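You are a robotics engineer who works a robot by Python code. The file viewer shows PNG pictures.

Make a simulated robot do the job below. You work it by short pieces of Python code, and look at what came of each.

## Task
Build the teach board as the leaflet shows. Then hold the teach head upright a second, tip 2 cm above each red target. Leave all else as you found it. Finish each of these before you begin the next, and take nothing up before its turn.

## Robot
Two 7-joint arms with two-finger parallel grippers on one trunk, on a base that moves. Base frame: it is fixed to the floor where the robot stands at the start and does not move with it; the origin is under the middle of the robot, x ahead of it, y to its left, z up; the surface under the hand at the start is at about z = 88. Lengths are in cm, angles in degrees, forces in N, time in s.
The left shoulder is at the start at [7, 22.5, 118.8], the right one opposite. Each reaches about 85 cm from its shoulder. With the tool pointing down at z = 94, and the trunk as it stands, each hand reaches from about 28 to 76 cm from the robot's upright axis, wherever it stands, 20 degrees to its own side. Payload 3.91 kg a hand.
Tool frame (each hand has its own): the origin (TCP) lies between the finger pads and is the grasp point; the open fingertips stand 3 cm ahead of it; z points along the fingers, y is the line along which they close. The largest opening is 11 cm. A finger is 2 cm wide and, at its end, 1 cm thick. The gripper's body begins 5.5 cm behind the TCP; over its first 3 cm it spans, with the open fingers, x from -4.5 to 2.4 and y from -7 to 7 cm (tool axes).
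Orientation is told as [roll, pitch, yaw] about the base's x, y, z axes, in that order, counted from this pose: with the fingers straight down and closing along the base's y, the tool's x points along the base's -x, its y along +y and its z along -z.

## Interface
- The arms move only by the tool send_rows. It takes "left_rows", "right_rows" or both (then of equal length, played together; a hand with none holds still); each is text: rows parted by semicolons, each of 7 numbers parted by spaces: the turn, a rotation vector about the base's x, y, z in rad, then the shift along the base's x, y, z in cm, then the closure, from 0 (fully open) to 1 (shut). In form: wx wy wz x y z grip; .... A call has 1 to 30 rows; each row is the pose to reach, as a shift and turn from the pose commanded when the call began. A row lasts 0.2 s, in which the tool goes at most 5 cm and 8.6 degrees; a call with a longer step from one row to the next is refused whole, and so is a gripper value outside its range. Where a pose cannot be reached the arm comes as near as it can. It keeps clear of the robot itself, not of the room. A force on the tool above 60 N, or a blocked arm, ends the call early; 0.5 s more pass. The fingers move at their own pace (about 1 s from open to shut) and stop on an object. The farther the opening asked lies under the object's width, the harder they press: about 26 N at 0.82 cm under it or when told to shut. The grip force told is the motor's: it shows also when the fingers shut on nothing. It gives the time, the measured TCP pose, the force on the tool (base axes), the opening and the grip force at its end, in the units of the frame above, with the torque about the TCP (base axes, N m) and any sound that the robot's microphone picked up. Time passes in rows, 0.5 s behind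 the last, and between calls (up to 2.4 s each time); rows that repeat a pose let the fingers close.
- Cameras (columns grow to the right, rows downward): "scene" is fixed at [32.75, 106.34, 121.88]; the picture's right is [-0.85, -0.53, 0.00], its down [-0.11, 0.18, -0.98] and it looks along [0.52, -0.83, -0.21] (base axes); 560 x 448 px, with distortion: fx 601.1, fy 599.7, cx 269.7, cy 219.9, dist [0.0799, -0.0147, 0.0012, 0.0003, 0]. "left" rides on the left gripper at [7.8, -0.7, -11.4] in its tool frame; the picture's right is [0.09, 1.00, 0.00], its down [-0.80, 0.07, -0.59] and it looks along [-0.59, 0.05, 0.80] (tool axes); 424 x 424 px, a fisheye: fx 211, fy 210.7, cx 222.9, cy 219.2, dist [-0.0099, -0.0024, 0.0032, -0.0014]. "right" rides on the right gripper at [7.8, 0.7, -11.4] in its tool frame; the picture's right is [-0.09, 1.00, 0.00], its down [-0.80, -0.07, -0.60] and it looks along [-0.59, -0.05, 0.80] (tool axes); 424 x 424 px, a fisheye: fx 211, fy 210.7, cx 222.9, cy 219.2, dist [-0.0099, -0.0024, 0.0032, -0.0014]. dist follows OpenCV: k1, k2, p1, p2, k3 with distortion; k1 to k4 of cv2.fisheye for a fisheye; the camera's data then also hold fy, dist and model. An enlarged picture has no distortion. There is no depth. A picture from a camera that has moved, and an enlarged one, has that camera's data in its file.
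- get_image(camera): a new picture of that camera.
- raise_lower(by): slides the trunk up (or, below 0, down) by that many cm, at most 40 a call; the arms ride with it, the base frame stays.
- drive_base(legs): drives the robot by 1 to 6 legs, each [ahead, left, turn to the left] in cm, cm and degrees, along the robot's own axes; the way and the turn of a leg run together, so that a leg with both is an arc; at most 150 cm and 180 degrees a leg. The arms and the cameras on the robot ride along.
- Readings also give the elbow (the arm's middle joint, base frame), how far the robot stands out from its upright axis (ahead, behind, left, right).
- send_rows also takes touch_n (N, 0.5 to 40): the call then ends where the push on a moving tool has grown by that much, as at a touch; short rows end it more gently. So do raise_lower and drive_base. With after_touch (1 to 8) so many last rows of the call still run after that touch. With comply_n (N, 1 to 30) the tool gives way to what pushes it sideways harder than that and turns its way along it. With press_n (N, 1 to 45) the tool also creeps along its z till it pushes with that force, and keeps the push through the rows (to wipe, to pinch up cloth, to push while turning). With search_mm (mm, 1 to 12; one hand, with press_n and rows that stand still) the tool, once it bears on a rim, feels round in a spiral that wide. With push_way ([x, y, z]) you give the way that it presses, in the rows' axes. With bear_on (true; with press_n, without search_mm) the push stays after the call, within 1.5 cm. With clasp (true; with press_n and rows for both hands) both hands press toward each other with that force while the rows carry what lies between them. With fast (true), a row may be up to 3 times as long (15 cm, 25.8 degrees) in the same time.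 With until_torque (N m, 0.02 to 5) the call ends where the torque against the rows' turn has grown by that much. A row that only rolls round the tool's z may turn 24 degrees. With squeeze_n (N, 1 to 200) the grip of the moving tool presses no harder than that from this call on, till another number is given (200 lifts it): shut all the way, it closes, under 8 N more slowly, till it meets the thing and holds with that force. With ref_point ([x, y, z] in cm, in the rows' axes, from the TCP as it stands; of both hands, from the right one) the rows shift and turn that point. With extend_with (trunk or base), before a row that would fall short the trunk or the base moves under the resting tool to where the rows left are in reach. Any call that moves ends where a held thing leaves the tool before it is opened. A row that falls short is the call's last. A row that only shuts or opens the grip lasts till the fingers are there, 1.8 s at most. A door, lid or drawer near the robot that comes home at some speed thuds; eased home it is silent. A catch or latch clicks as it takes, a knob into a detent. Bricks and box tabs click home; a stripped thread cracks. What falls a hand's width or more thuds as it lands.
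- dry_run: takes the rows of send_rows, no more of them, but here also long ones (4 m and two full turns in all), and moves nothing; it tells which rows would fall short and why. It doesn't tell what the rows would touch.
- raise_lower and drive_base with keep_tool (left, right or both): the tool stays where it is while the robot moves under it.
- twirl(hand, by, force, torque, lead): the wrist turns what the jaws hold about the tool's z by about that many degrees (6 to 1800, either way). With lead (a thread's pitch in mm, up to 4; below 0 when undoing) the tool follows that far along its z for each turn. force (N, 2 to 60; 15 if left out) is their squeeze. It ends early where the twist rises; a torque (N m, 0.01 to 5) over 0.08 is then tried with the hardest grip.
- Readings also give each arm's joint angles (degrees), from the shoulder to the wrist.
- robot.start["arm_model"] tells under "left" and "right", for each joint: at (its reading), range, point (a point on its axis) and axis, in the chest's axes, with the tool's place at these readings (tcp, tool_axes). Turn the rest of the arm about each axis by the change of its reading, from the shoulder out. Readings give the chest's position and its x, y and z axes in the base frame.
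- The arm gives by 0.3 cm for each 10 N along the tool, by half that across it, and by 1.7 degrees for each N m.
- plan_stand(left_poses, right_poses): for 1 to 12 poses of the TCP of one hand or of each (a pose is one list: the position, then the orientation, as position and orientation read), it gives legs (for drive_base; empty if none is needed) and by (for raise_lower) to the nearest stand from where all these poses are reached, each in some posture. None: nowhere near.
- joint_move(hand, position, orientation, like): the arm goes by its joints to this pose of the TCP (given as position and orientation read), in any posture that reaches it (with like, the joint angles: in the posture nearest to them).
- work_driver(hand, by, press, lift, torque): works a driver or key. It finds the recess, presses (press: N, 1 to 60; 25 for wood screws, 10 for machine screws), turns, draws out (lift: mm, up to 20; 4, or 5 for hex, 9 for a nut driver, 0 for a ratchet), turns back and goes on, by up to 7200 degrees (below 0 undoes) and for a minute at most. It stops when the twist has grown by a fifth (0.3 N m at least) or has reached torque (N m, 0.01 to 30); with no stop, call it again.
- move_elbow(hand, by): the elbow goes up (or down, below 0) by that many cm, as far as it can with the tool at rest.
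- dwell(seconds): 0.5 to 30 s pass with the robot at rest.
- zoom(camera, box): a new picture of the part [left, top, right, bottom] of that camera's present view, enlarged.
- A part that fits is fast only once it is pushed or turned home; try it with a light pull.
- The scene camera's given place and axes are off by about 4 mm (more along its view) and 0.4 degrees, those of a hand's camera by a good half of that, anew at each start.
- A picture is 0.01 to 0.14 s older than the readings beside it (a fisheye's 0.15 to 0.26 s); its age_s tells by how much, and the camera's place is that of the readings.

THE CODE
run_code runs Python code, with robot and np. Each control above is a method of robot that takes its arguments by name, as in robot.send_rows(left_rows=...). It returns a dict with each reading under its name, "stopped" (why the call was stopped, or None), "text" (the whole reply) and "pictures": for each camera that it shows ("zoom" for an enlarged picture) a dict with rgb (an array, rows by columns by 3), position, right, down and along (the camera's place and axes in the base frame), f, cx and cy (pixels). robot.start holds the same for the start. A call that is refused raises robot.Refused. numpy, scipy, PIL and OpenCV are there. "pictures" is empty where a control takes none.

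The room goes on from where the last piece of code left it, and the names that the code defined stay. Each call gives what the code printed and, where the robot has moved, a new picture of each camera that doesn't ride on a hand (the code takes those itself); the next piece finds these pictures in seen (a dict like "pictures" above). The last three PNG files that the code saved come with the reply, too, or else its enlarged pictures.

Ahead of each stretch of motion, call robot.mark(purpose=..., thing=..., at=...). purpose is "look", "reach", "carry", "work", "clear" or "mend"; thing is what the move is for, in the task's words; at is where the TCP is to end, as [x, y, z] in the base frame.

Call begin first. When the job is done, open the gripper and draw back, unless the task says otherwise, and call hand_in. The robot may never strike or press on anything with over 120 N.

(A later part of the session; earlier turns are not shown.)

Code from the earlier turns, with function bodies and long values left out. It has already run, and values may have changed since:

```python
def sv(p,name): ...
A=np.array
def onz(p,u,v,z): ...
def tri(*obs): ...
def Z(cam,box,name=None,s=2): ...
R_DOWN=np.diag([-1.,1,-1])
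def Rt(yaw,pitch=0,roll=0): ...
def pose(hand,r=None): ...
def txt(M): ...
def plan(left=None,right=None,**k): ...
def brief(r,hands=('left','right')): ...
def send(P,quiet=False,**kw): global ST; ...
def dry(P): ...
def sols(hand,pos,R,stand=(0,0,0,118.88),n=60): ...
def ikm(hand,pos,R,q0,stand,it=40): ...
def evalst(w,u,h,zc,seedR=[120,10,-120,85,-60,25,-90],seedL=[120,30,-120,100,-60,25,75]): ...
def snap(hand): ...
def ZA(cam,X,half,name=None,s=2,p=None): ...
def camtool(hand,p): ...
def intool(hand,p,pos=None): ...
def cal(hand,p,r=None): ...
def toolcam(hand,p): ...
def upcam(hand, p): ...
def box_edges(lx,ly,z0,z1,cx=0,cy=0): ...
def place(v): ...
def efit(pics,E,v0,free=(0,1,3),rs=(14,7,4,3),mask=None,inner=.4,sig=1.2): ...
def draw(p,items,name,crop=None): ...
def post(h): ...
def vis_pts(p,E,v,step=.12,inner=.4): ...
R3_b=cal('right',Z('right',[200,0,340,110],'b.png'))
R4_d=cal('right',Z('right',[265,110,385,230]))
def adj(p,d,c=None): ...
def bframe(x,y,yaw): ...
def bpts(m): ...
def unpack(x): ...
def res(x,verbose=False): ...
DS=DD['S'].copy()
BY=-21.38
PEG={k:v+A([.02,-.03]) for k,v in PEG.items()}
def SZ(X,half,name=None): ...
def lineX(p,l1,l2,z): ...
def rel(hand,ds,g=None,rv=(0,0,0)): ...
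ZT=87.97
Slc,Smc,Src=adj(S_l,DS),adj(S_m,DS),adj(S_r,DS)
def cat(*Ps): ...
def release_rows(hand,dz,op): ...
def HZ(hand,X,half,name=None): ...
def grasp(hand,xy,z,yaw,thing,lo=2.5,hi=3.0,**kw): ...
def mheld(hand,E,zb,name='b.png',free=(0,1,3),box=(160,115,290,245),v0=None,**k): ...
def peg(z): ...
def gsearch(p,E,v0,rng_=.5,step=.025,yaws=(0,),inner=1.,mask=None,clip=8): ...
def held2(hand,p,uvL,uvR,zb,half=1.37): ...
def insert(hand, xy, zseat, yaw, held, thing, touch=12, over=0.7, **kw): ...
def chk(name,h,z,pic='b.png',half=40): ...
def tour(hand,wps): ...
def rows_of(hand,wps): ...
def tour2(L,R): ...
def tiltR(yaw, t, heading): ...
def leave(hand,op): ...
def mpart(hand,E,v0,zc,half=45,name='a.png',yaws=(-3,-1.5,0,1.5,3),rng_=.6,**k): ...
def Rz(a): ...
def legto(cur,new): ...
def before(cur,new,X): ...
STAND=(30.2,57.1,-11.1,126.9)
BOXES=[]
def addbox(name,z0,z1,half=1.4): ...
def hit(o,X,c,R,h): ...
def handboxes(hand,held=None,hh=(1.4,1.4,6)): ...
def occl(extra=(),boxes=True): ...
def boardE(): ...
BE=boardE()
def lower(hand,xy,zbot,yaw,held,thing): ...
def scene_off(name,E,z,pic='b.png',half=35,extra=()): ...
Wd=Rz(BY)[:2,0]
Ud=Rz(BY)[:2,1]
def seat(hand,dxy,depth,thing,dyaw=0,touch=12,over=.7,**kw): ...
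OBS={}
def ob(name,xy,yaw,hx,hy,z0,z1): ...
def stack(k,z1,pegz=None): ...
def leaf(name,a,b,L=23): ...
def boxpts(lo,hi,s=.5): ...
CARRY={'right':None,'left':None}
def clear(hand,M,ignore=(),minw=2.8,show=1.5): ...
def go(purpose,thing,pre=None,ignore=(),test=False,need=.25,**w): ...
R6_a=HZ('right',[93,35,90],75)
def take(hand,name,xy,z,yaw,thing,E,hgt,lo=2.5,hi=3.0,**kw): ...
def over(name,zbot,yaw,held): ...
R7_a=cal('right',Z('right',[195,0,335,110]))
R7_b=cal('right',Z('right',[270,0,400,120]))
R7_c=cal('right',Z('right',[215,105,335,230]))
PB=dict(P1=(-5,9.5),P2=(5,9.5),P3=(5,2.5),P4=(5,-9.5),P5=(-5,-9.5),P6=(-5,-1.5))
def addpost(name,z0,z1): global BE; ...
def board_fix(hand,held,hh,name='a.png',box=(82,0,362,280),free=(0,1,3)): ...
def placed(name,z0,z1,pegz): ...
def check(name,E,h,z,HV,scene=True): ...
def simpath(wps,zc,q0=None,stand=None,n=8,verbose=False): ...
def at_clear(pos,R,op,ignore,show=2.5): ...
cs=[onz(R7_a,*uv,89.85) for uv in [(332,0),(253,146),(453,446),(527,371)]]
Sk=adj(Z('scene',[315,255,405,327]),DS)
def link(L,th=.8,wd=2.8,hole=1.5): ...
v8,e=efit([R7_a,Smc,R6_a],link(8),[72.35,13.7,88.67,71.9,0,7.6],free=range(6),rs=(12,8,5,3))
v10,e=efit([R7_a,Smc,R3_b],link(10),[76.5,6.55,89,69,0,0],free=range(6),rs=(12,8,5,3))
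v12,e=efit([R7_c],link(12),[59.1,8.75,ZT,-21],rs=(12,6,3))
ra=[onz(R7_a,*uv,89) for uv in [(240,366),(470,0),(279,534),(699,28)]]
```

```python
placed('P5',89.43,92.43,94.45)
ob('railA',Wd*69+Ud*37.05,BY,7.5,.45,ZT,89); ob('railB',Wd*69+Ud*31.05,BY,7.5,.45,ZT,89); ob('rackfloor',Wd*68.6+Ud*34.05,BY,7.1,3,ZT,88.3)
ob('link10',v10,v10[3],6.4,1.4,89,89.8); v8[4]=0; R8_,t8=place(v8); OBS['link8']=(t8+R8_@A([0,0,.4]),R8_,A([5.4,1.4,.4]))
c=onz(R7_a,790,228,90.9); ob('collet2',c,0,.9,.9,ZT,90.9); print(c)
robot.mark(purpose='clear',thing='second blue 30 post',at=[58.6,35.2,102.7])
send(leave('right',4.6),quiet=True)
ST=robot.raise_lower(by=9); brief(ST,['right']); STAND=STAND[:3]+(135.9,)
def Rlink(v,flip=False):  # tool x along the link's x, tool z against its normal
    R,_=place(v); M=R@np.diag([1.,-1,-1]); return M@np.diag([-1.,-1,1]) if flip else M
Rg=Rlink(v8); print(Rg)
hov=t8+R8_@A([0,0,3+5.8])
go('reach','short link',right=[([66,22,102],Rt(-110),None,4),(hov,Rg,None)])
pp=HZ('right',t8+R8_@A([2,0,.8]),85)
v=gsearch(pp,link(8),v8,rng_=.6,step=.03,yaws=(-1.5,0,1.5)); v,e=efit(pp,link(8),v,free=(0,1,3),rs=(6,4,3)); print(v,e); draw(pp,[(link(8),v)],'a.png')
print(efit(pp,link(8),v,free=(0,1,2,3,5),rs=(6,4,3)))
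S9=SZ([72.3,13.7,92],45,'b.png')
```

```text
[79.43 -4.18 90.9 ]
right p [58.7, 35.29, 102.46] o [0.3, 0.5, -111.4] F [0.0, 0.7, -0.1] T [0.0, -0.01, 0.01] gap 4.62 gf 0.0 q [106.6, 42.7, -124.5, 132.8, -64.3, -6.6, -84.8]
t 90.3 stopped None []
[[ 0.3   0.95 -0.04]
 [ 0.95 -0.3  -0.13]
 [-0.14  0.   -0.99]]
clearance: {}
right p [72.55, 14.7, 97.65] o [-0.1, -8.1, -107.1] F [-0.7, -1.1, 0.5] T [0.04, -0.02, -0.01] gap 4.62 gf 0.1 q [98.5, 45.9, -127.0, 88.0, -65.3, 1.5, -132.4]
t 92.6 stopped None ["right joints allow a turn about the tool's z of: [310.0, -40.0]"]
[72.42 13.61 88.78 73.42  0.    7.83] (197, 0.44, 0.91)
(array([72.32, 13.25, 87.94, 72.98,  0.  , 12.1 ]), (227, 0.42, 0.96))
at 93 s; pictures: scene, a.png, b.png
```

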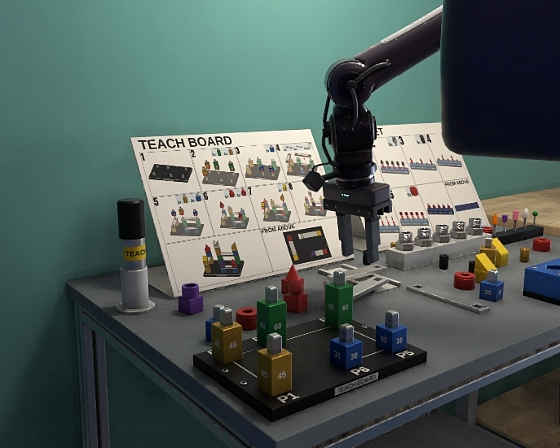

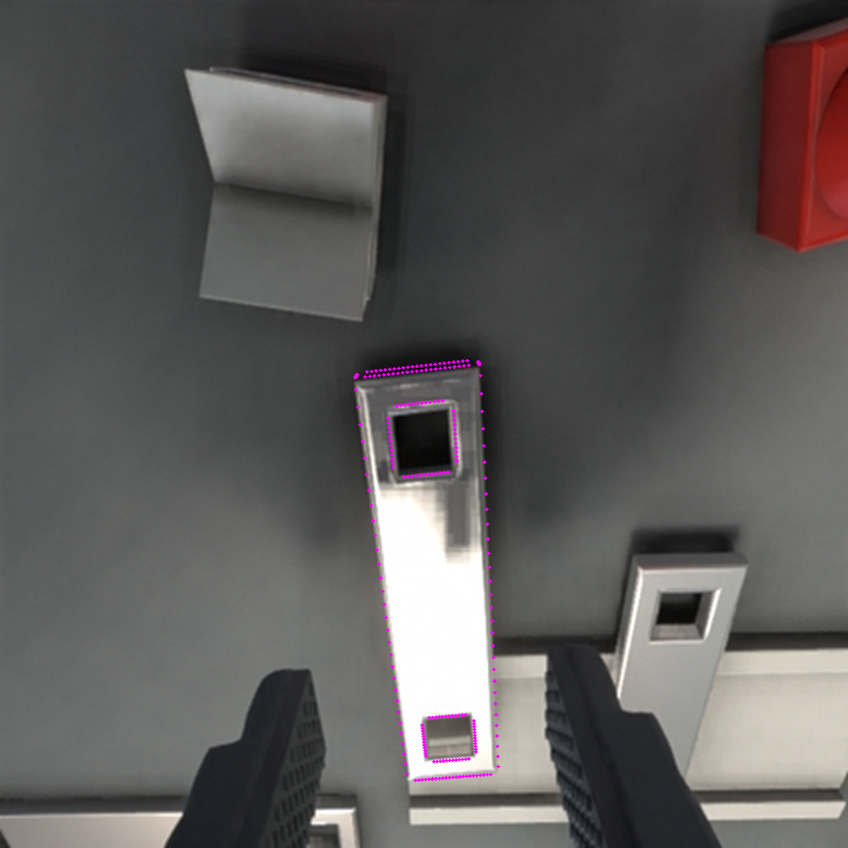

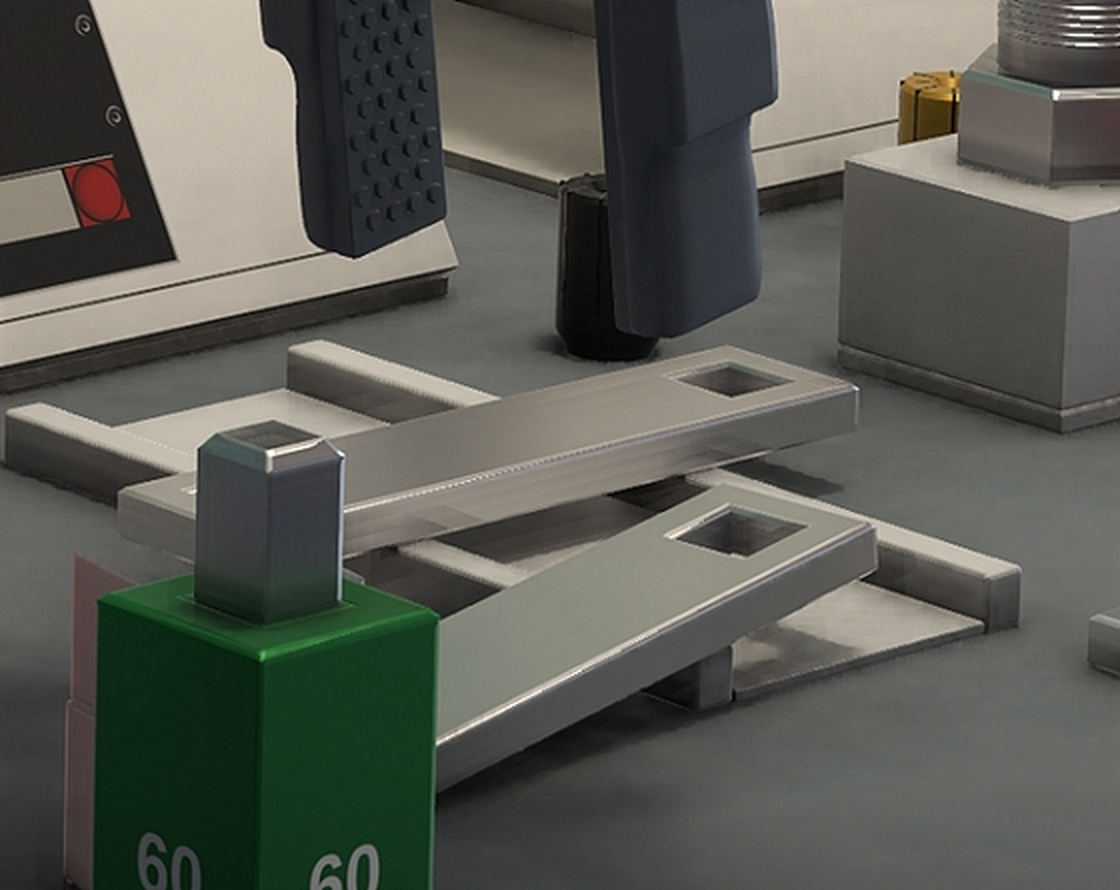

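```python
v=A([72.42,13.58,88.72,73.2,0,7.9]); Rl,tl=place(v); Rg=Rlink(v)
def grasp2(hand,tg,R,thing,ignore,lo=2.4,hi=2.95,need=.2,**kw):
    p0,_=pose(hand); d=np.linalg.norm(A(tg)-p0)
    P=plan(**{hand:[(A(tg)-R[:,2]*(d-1.5),R,None,1.5),(tg,R,None)]},vmax=3)
    assert clear(hand,P[hand],ignore=ignore,show=1.5)>need
    P[hand]=np.r_[P[hand],[np.r_[P[hand][-1][:6],1.]]]
    t=robot.dry_run(**{hand+'_rows':txt(P[hand])})['text']; assert 'every row is in reach' in t,t
    robot.mark(purpose='reach',thing=thing,at=[float(x) for x in tg]); r=send(P,**kw)
    assert r['stopped'] is None and lo<r[hand+'_finger_gap']<hi,'grasp'
grasp2('right',tl+Rl@A([.15,0,2.85]),Rg,'short link',('link8',))
q=upcam('right',Z('right',(140,55,310,225))); sv(q,'a.png')
hv=gsearch(q,link(8),[.15,0,-2.85,0],rng_=.6,step=.02); hv,e=efit(q,link(8),hv,free=(0,1,3),rs=(6,4,3)); print(hv,e); draw(q,[(link(8),hv)],'b.png')
S9=SZ([72.3,13.7,91],45,'c.png')
```

```text
clearance: {'table': (0.44, 5.0), 'railA': (0.87, 5.0), 'rackfloor': (1.38, 5.0)}
right p [72.53, 14.19, 91.59] o [-0.2, -7.8, -106.8] F [-0.2, -0.3, 0.6] T [0.0, -0.04, -0.05] gap 2.72 gf 26.1 q [87.8, 44.1, -123.3, 80.2, -60.8, -1.6, -136.7]
t 94.7 stopped None ["right joints allow a turn about the tool's z of: [320.0, -40.0]"]
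[ 0.2   0.03 -2.85  0.22  0.    0.  ] (151, 0.54, 0.93)
at 95 s; pictures: scene, a.png, b.png, c.png
```

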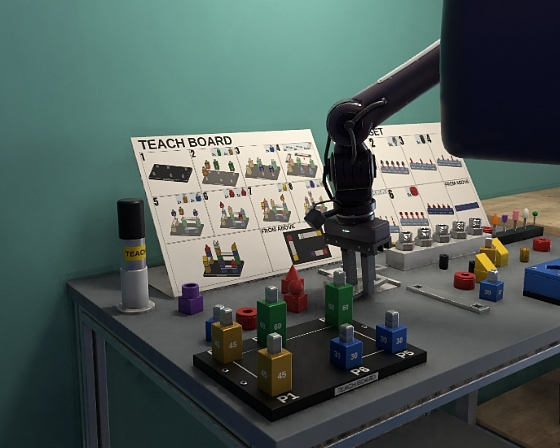

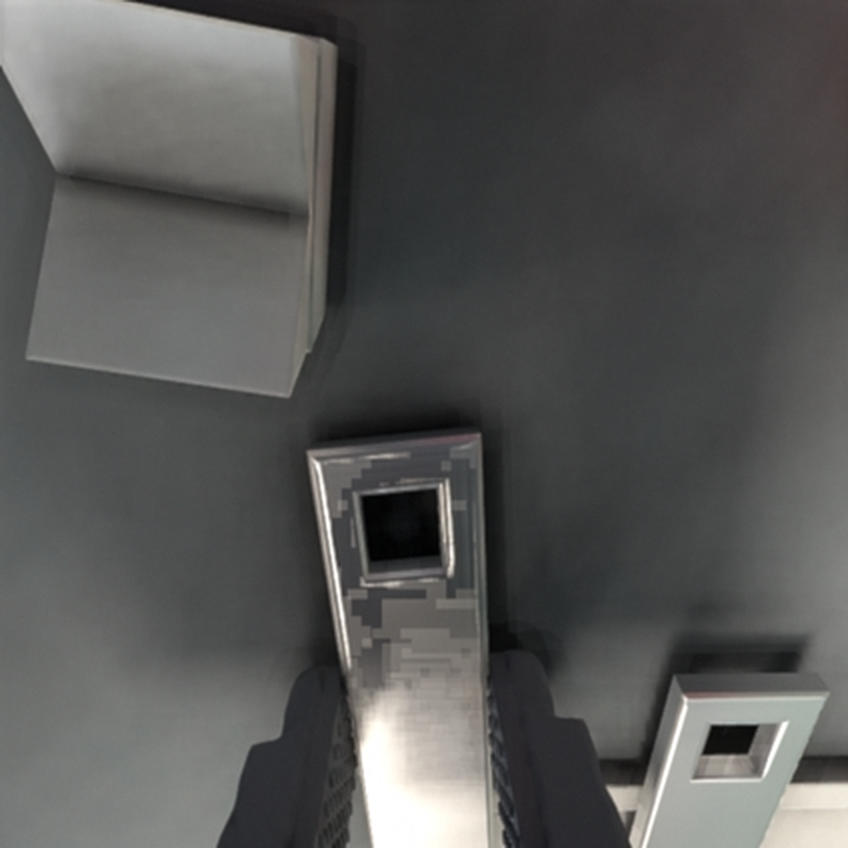

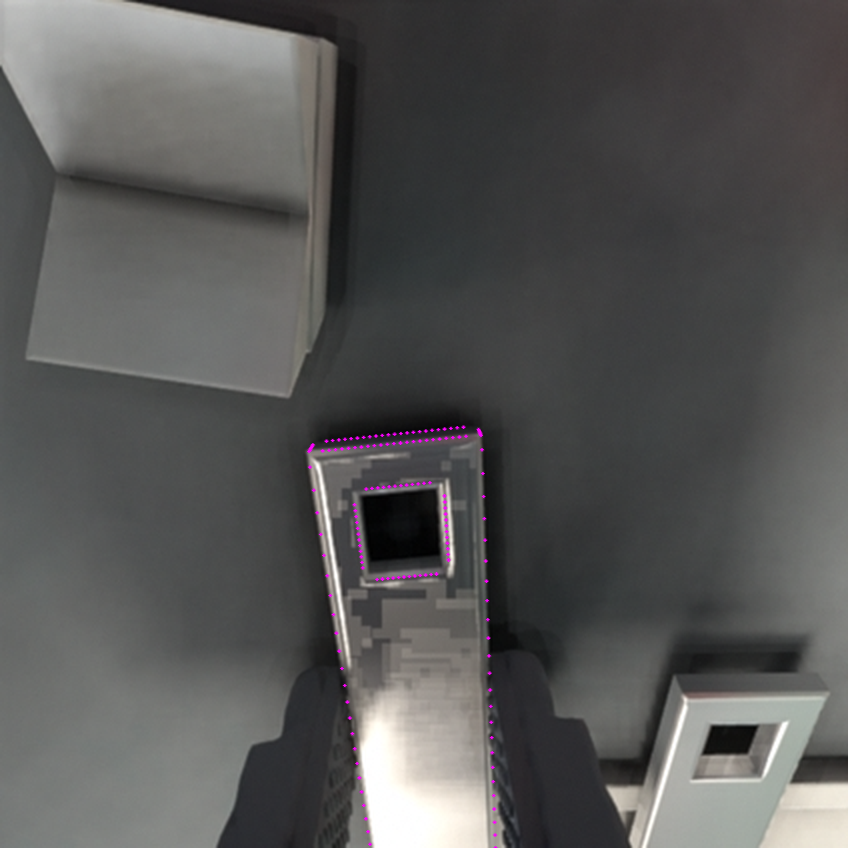

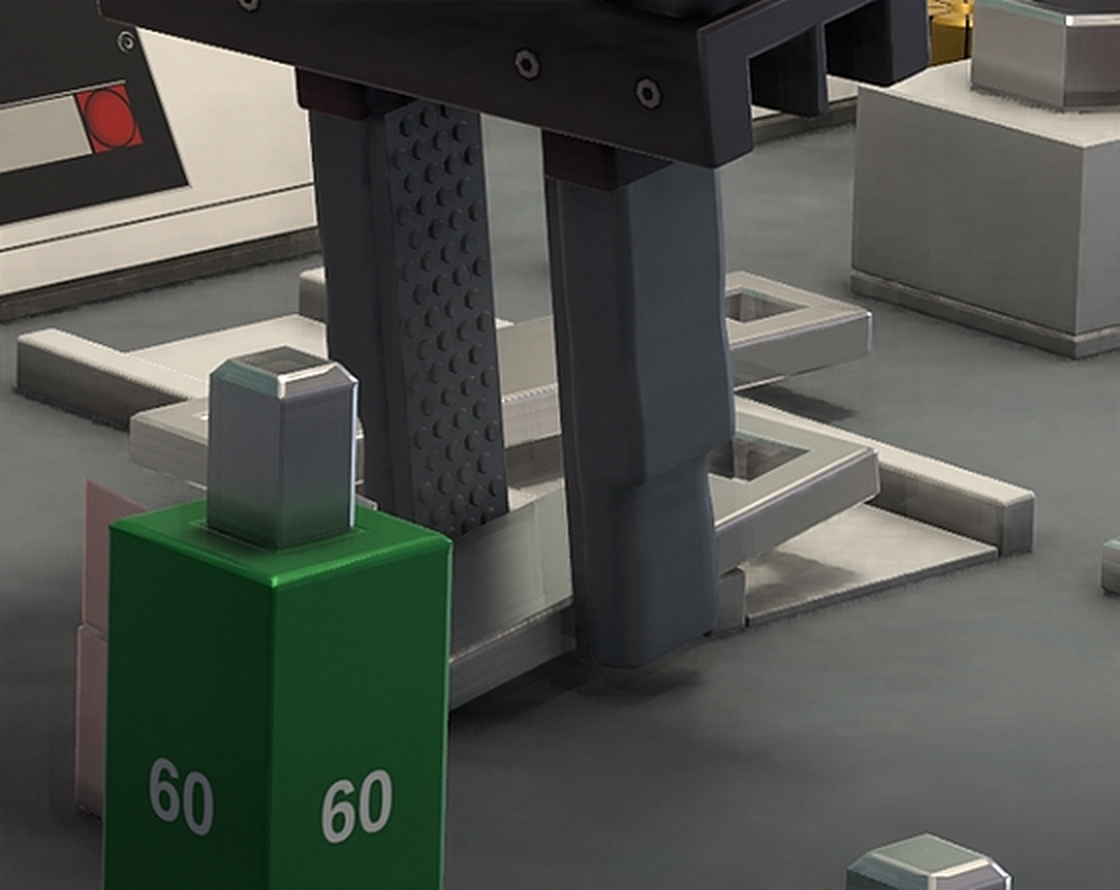

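```python
OBS.pop('link8'); HV=hv[:4].copy()
def carrylink(L,HV): CARRY['right']=boxpts([-HV[0]-L/2-1.4,-1.4,-HV[2]-.8],[-HV[0]+L/2+1.4,1.4,-HV[2]],.4)
carrylink(8,HV)
PEG['L56']=(PEG['P5']+PEG['P6'])/2; PEG['L34']=(PEG['P3']+PEG['P4'])/2; PEG['L12']=(PEG['P1']+PEG['P2'])/2
PB.update(L56=(-5,-5.5),L34=(5,-3.5),L12=(0,9.5))
p0,Rn=pose('right'); yaw=BY-90; tg=over('L56',95.3,yaw,HV)
go('carry','short link',right=[([p0[0],p0[1],101.8],Rt(-107.5,-3),None,3),([tg[0],tg[1],101.8],yaw,None,3),(tg,yaw,None)],ignore=('table','railA','rackfloor'))
def checklink(name,L,HV,zb):
    q=upcam('right',Z('right',(140,55,310,225))); hv,e=efit(q,link(L),[*HV[:3],HV[3]],free=(0,1,3),rs=(8,4,3)); print('held',hv,e); draw(q,[(link(L),hv)],'c.png'); HV=hv[:4]
    pg,bv=board_fix('right',HV,(L/2+1.4,1.4,.8),free=(0,1,2,3)); t,R=pose('right'); d=(t+R@R_DOWN@HV[:3])[:2]-pg[name]
    ty=np.degrees(np.arctan2(*(R@R_DOWN)[1::-1,0]))+HV[3]
    print('held-peg w,u %.2f %.2f'%(d@Wd,d@Ud),'yaw err %.2f'%((ty-bv[3]+45)%90-45),'bottom z %.2f'%(t[2]+HV[2]-bv[2]+89.43))
    S=SZ([*PEG[name],zb-.5],55); return S,HV,q
S,HV,q=checklink('L56',8,HV,95.3)
m=occl(handboxes('right')[:2],boxes=False); v=gsearch(S,link(8),[*PEG['L56'],95.3,BY+90],rng_=.7,step=.035,mask=m); v,e=efit(S,link(8),v,free=(0,1,5),rs=(8,5,3),mask=m); print(v,e,PEG['L56']); draw(S,[(link(8),v)],'b.png');
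```

```text
clearance: {'P5_peg': (0.85, 12.0), 'P6_peg': (0.85, 12.0), 'P4_peg': (1.36, 6.8)}
right p [60.44, 39.35, 98.2] o [0.3, -0.3, -111.3] F [-0.3, 0.3, -0.5] T [-0.01, -0.01, 0.02] gap 2.72 gf 26.2 q [90.0, 34.6, -114.9, 122.5, -68.7, -13.4, -84.4]
t 97.6 stopped None ["right joints allow a turn about the tool's z of: [260.0, -90.0]"]
held [ 0.2   0.02 -2.85  0.29  0.    0.  ] (150, 0.49, 0.94)
board [ 66.77  42.48  89.32 -21.08   0.     0.  ] (1503, 0.34, 0.99)
held-peg w,u 0.25 0.09 yaw err 0.07 bottom z 95.46
[60.38 39.36 95.3  68.62  0.   -0.48] (168, 0.5, 0.91) [60.28 39.06]
at 98 s; pictures: scene, c.png, a.png, b.png
```

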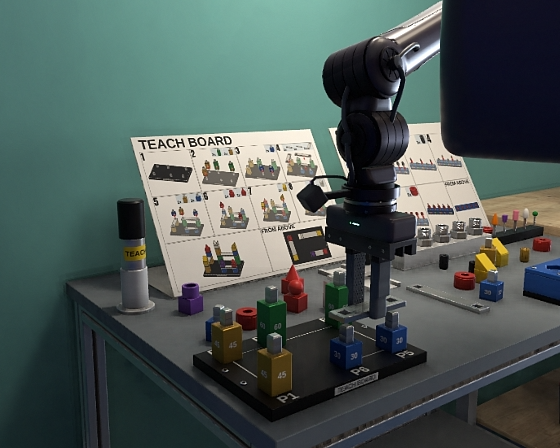

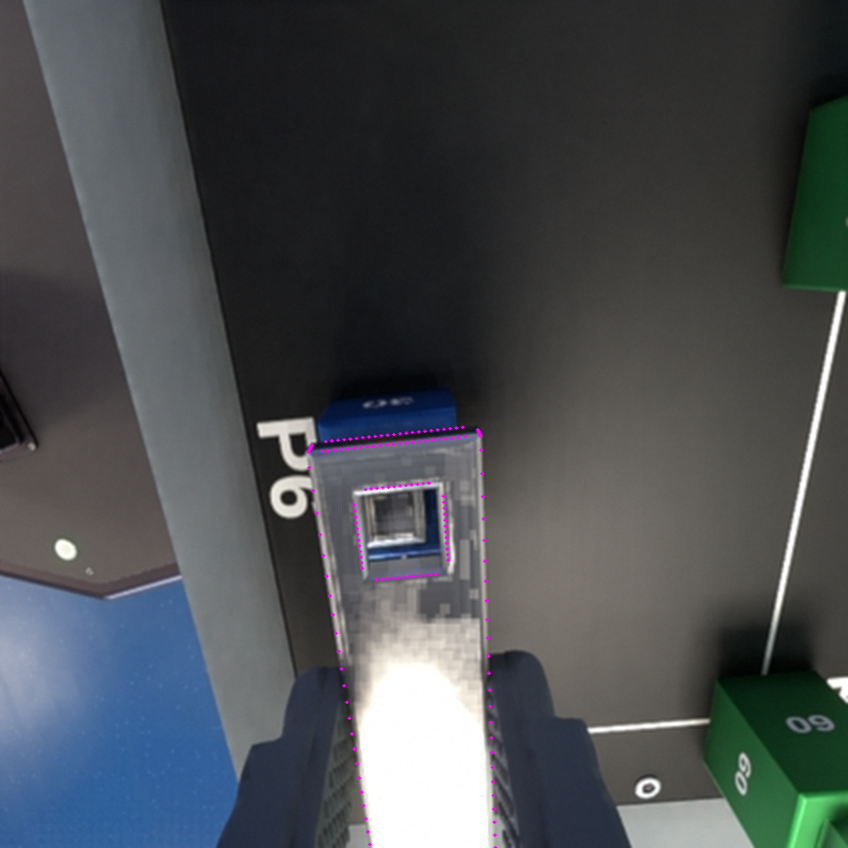

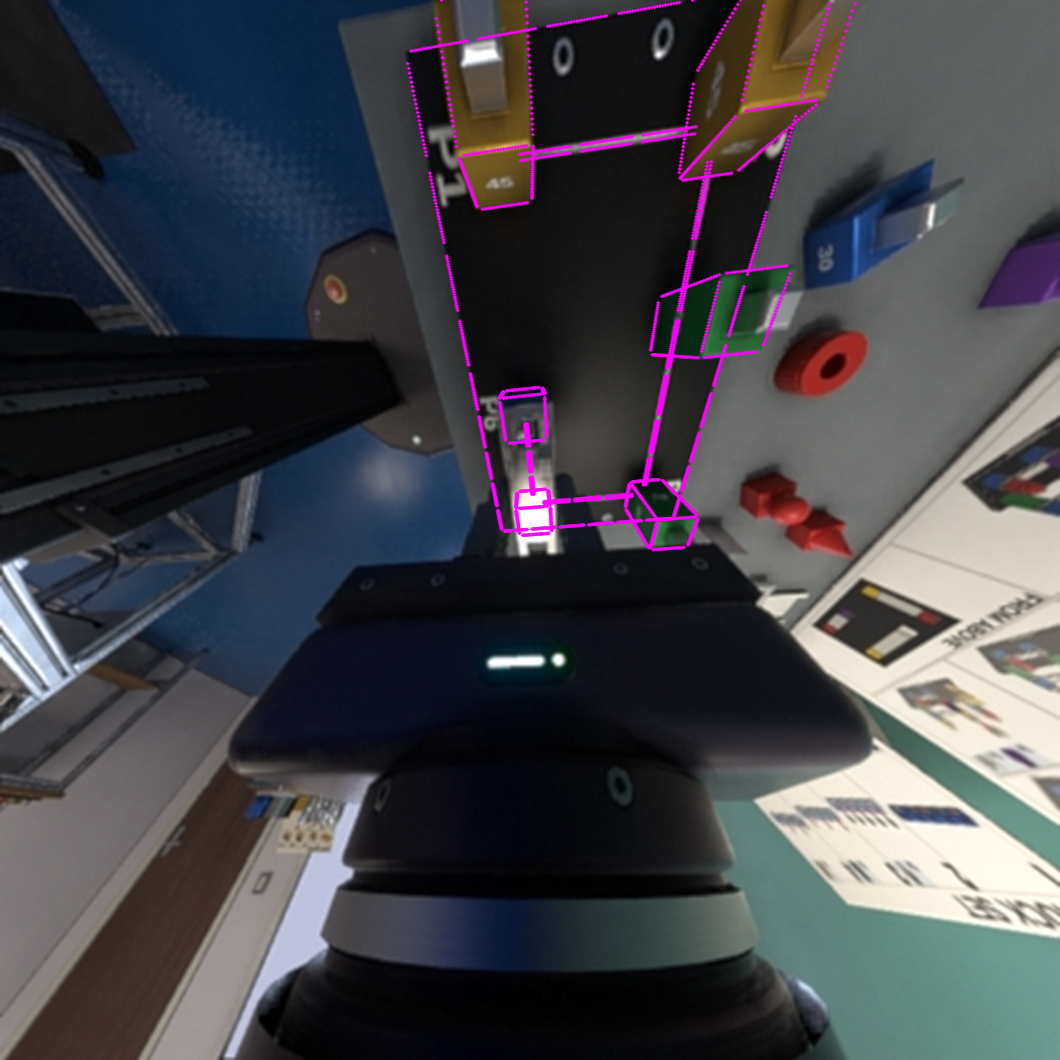

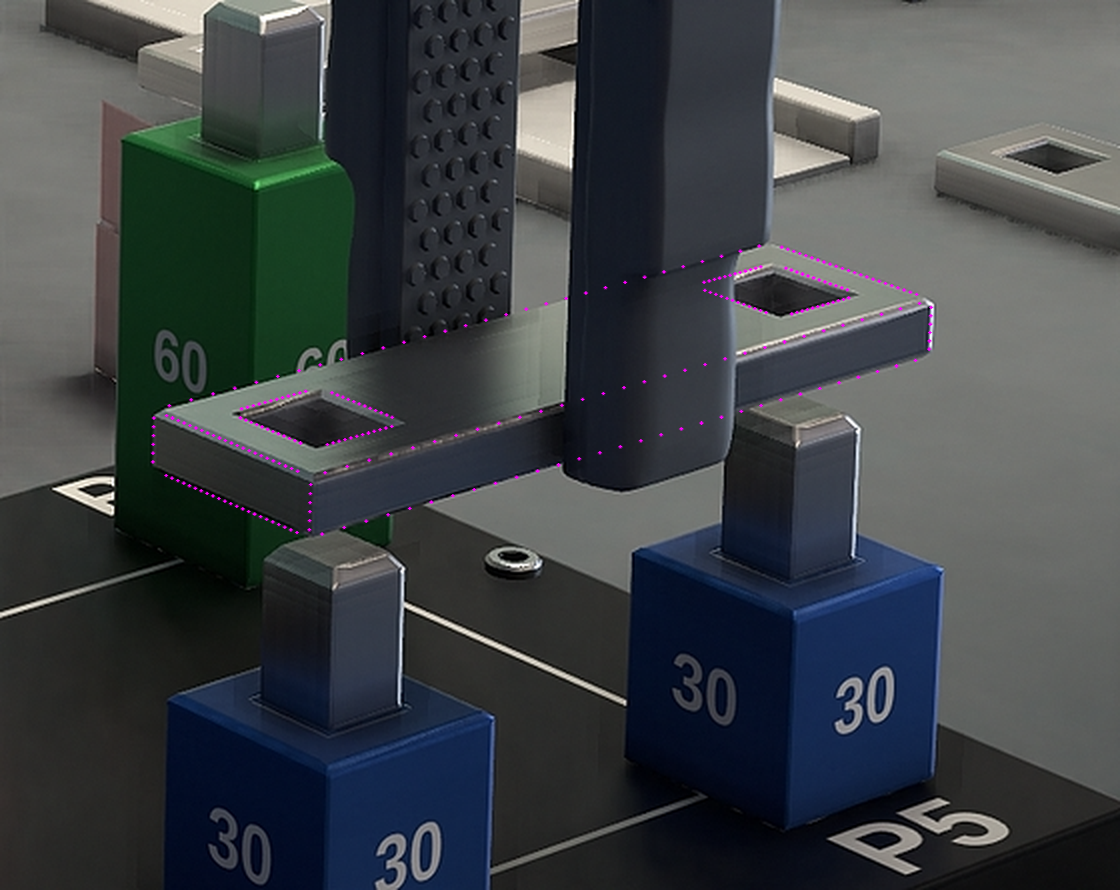

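```python
seat('right',-.25*Wd-.09*Ud,3.0,'short link onto P5 and P6',touch=10)
S=SZ([*PEG['L56'],92.8],55,'b.png'); m=occl(handboxes('right')[:2],boxes=False)
print(efit(S,link(8),[*(PEG['L56']+[-.04,.04]),92.5,BY+90],free=(0,2,5),rs=(10,5,3),mask=m))
```

```text
right p [60.25, 39.37, 95.39] o [0.3, -0.3, -111.2] F [-0.3, -1.3, -1.8] T [-0.02, -0.04, 0.0] gap 2.72 gf 26.0 q [86.5, 33.6, -116.9, 119.4, -65.9, -16.7, -86.9]
t 99.8 stopped stopped in row 9 (right hand): the force on the tool changed by as much as was asked; the commanded pose now lies on the row's line, as far along as the tool got ["right joints allow a turn about the tool's z of: [260.0, -90.0]", "stopped in row 9 (right hand): the force on the tool changed by as much as was asked; the commanded pose now lies on the row's line, as far along as the tool got"]
sank 2.81 of 3.00
(array([60.33, 39.1 , 92.4 , 68.62,  0.  , -0.07]), (176, 0.37, 0.96))
at 100 s; pictures: scene, b.png
```

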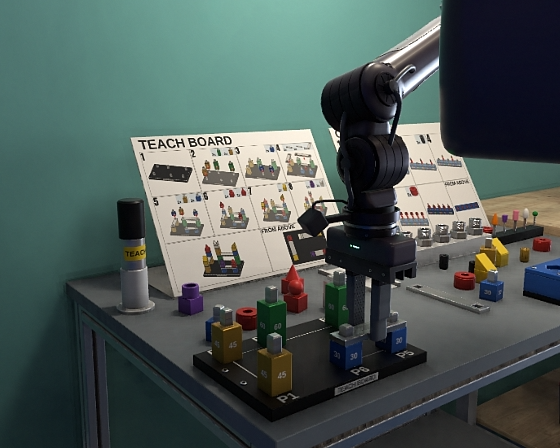

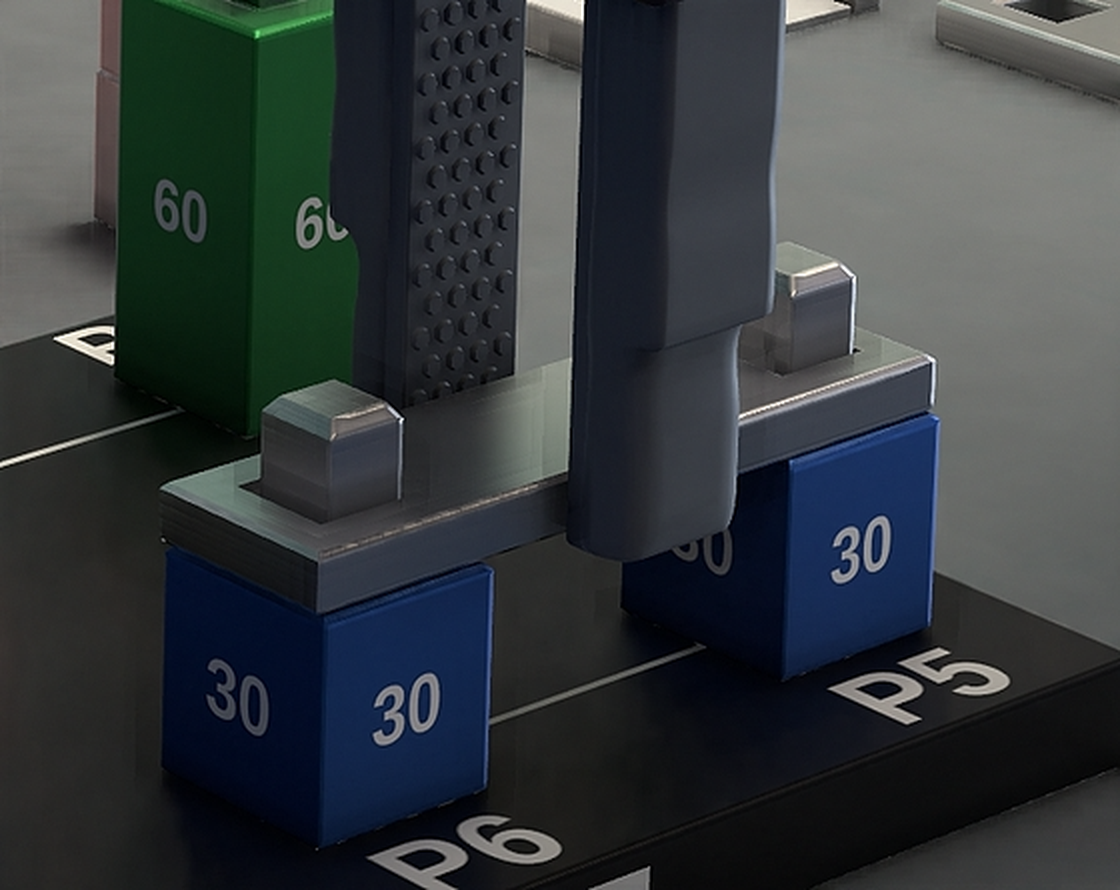

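```python
def placedlink(name,L,z0,along_u=True):
    global BE
    yw=BY+90*along_u; ob(name,PEG[name],yw,L/2+1.4,1.4,z0,z0+.8); BOXES.append((A([*PEG[name],z0+.4]),yw,A([L/2+1.4,1.4,.4]))); CARRY['right']=None
    BE=BE+box_edges(*((2.8,L+2.8) if along_u else (L+2.8,2.8)),z0-89.43,z0+.8-89.43,*PB[name])
placedlink('L56',8,92.43)
p0,_=pose('right'); v10=A([76.62,6.5,88.93,69,0,0])
go('reach','middle link',pre=leave('right',4.6),right=[([p0[0],p0[1],102],-111,None,3),([71,18,102],-111,None,5),([76.62,6.5,97.5],-111,None)])
pp=HZ('right',[77.3,8.3,89.7],90)
v=gsearch(pp,link(10),v10,rng_=.6,step=.03,yaws=(-1.5,0,1.5)); v,e=efit(pp,link(10),v,free=(0,1,3),rs=(6,4,3)); print(v,e); draw(pp,[(link(10),v)],'a.png')
S=SZ([*PEG['L56'],92.8],55,'b.png')
```

```text
clearance: {'L56': (0.77, 1.2)}
right p [76.43, 6.27, 97.64] o [-0.3, 0.1, -111.3] F [-0.4, -0.2, 0.3] T [-0.02, 0.01, 0.0] gap 4.6 gf 0.0 q [92.3, 47.2, -121.3, 64.9, -63.4, 13.8, -149.4]
t 104.1 stopped None ["right joints allow a turn about the tool's z of: [330.0, -30.0]"]
[76.35  6.38 88.93 68.84  0.    0.  ] (204, 0.54, 0.95)
at 104 s; pictures: scene, a.png, b.png
```

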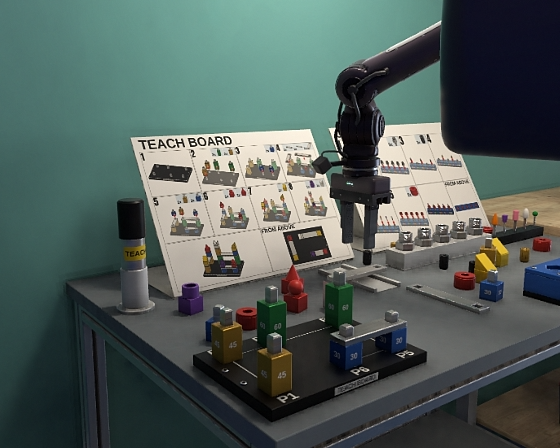

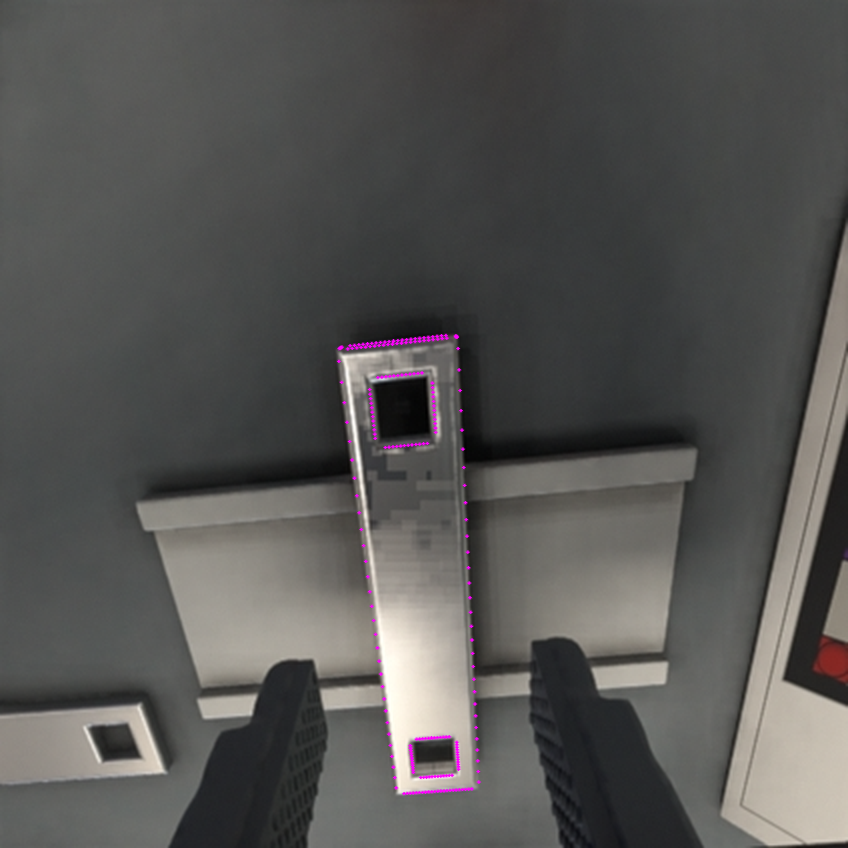

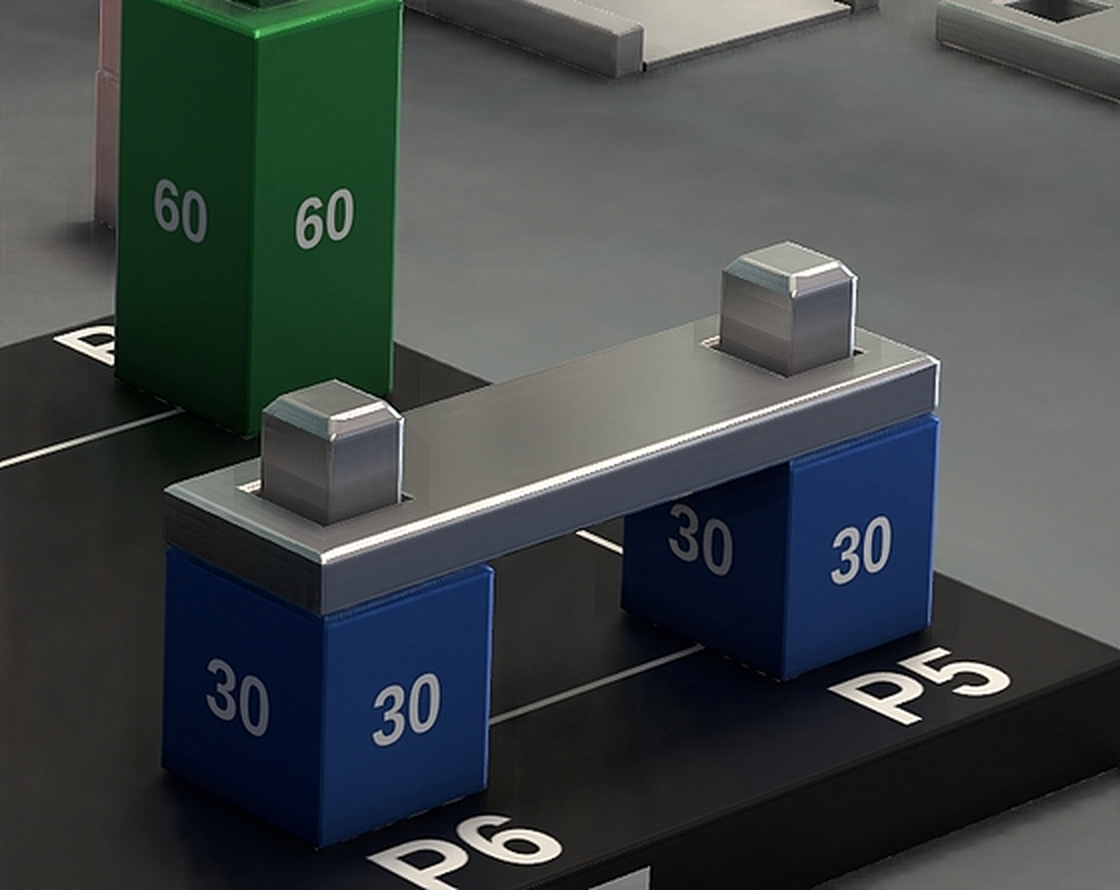

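```python
grasp2('right',[v[0],v[1],91.8],Rt(v[3]-180),'middle link',('link10',))
OBS.pop('link10'); zb=88.93-91.8
q=upcam('right',Z('right',(140,55,310,225))); hv=gsearch(q,link(10),[0,0,zb,0],rng_=.6,step=.02); hv,e=efit(q,link(10),hv,free=(0,1,3),rs=(6,4,3)); print(hv,e); HV=hv[:4].copy(); carrylink(10,HV)
p0,Rn=pose('right'); yaw=BY-180; tg=over('L12',96.8,yaw,HV)
go('carry','middle link',right=[([p0[0],p0[1],102.2],-113,None,4),([tg[0],tg[1],102.2],yaw,None,2),(tg,yaw,None)],ignore=('table','railA','railB','rackfloor'))
S,HV,q=checklink('L12',10,HV,96.8)
def scenelink(S,name,L,z,yw):
    m=occl(handboxes('right')[:2],boxes=False); xy=PEG[name]+[-.04,.04]; v=gsearch(S,link(L),[*xy,z,yw],rng_=.7,step=.035,mask=m); v,e=efit(S,link(L),v,free=(0,1,5),rs=(8,5,3),mask=m); draw(S,[(link(L),v)],'b.png')
    d=xy-A(S['position'])[:2]; d/=np.linalg.norm(d); h=A([d[1],-d[0]]); print('scene: %.2f along h=(%.2f w, %.2f u), depth %.2f, pitch %.1f'%((v[:2]-xy)@h,h@Wd,h@Ud,(v[:2]-xy)@d,v[5]),e)
scenelink(S,'L12',10,96.8,BY)
```

```text
clearance: {'rackfloor': (0.5, 5.0), 'table': (0.83, 5.0), 'railB': (1.26, 5.0)}
right p [76.54, 6.54, 91.74] o [0.0, 0.2, -111.3] F [1.0, -0.3, 0.8] T [0.0, 0.0, 0.04] gap 2.72 gf 26.1 q [84.2, 43.3, -121.5, 58.4, -56.3, 14.0, -149.4]
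t 106.3 stopped None ["right joints allow a turn about the tool's z of: [350.0, -30.0]"]
[ 0.19  0.01 -2.87  0.01  0.    0.  ] (147, 0.53, 0.92)
clearance: {'P1_peg': (0.85, 17.0), 'P2_peg': (0.85, 17.0)}
right p [70.47, 51.31, 99.64] o [0.3, -0.1, 159.1] F [-0.1, -0.7, -0.4] T [0.01, 0.0, 0.03] gap 2.72 gf 25.9 q [92.8, 6.3, -112.7, 94.4, -67.7, 1.0, 7.5]
t 110.9 stopped None ["right joints allow a turn about the tool's z of: [170.0, -200.0]"]
held [ 0.17  0.04 -2.87  0.47  0.    0.  ] (141, 0.72, 0.91)
board [ 66.95  42.17  89.57 -21.25   0.     0.  ] (1550, 0.43, 0.99)
held-peg w,u -0.21 0.23 yaw err 0.82 bottom z 96.63
scene: -0.14 along h=(-0.56 w, -0.83 u), depth -0.42, pitch 0.3 (181, 0.39, 0.98)
at 111 s; pictures: scene, c.png, a.png, b.png
```

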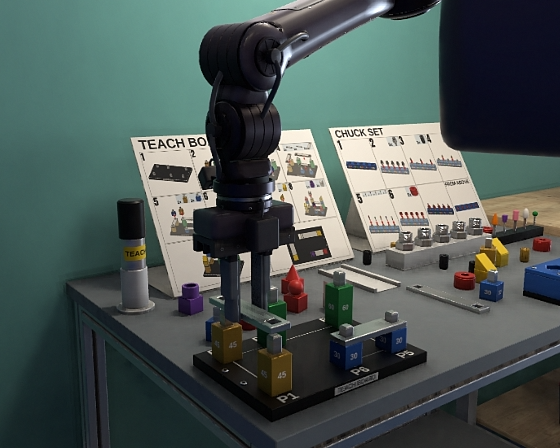

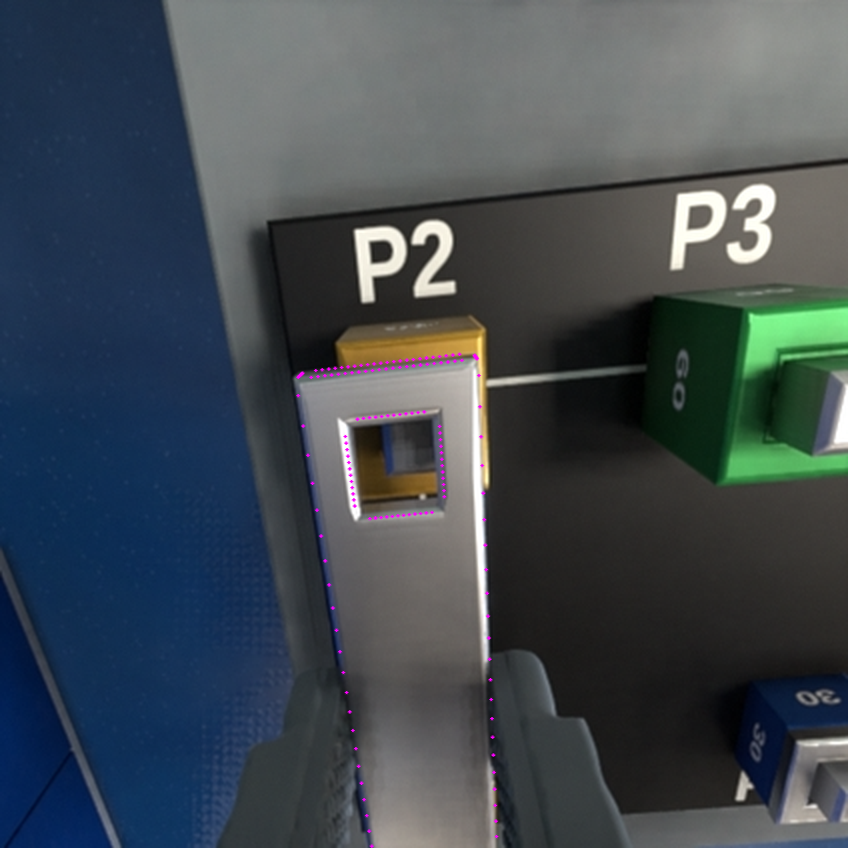

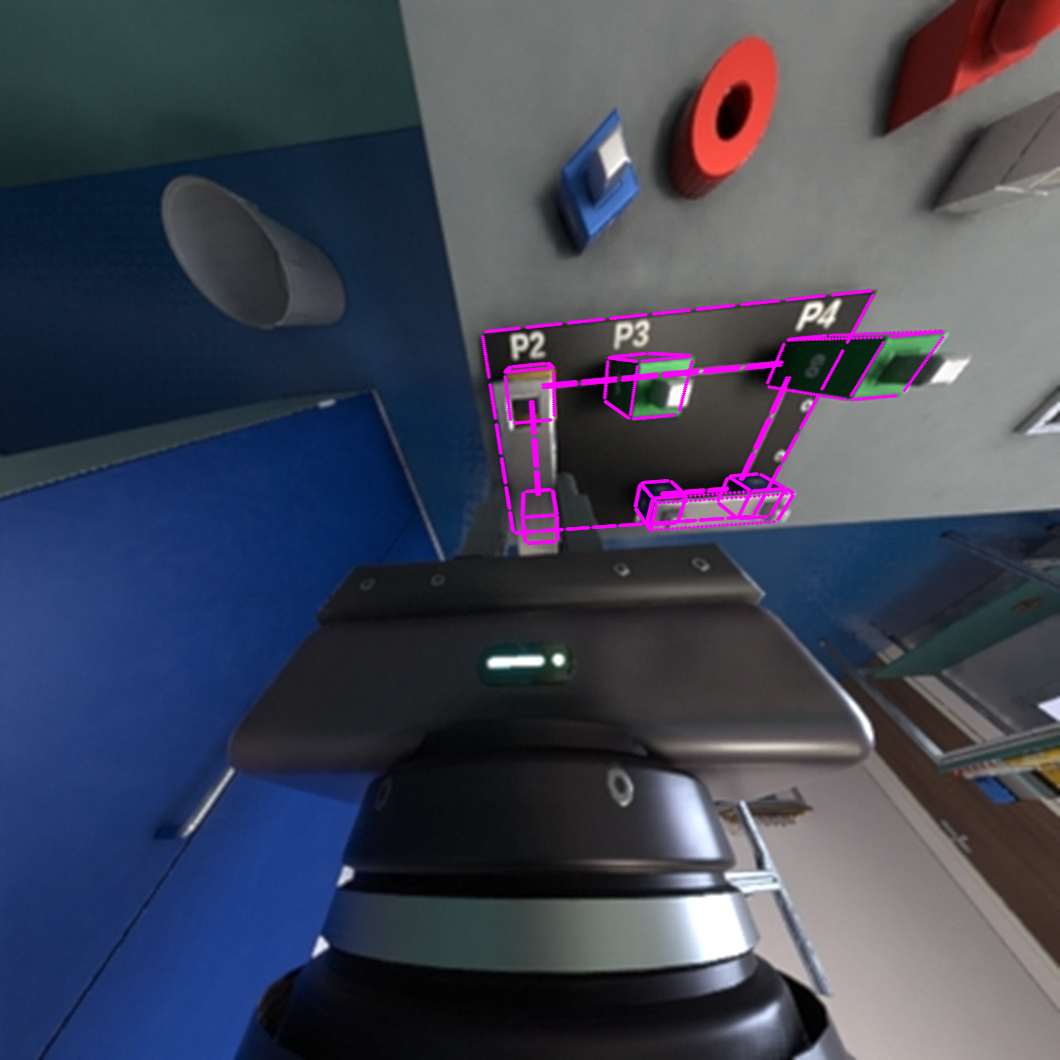

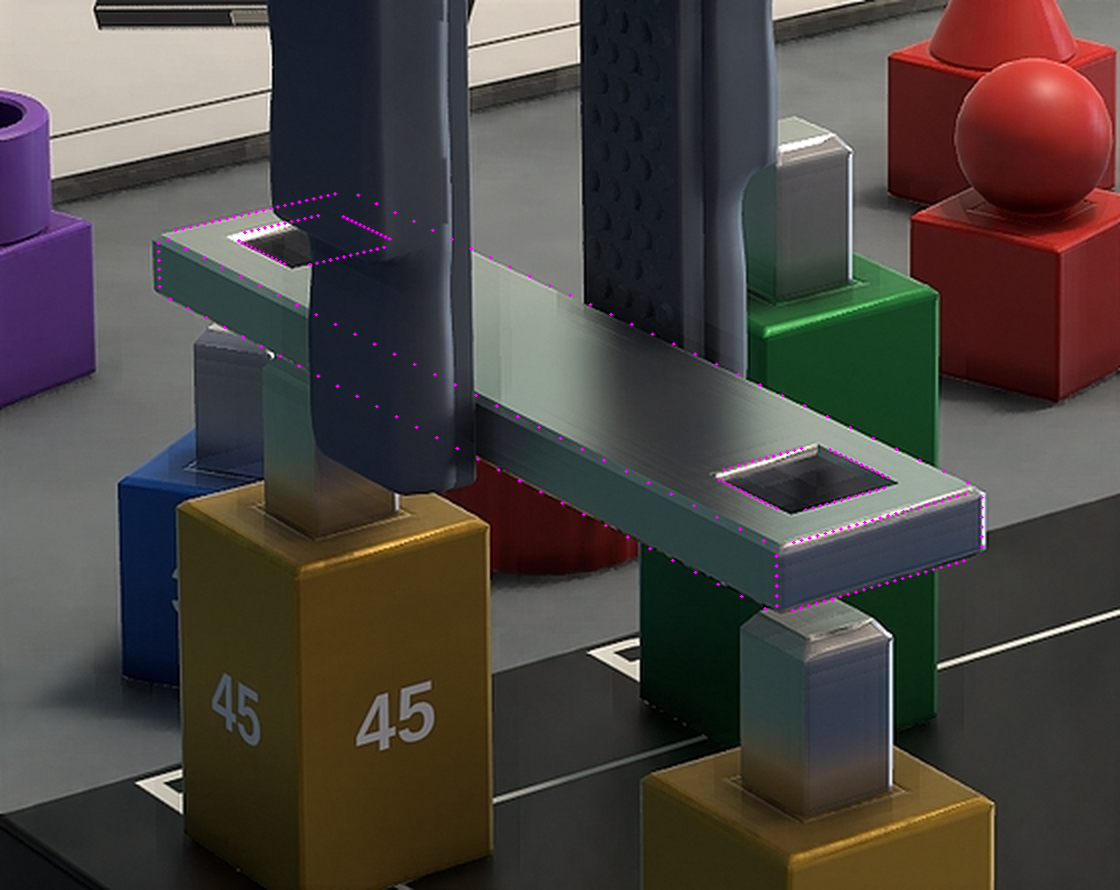

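```python
seat('right',.18*Wd-.28*Ud,2.7,'middle link onto P1 and P2',dyaw=-.7,touch=10)
S=SZ([*PEG['L12'],94.3],55,'b.png'); m=occl(handboxes('right')[:2],boxes=False)
print(efit(S,link(10),[*(PEG['L12']+[-.04,.04]),94,BY],free=(0,2,5),rs=(10,5,3),mask=m))
```

```text
right p [70.52, 50.96, 96.78] o [0.4, -0.2, 158.3] F [-0.4, 0.6, 0.4] T [0.04, 0.04, 0.03] gap 2.72 gf 26.7 q [89.6, 5.7, -114.8, 91.6, -65.6, -1.0, 6.3]
t 113.2 stopped stopped in row 9 (right hand): the force on the tool changed by as much as was asked; the commanded pose now lies on the row's line, as far along as the tool got ["right joints allow a turn about the tool's z of: [170.0, -200.0]", "stopped in row 9 (right hand): the force on the tool changed by as much as was asked; the commanded pose now lies on the row's line, as far along as the tool got"]
sank 2.86 of 2.70
(array([ 70.38,  51.25,  93.94, -21.38,   0.  ,  -0.26]), (171, 0.35, 0.94))
at 113 s; pictures: scene, b.png
```

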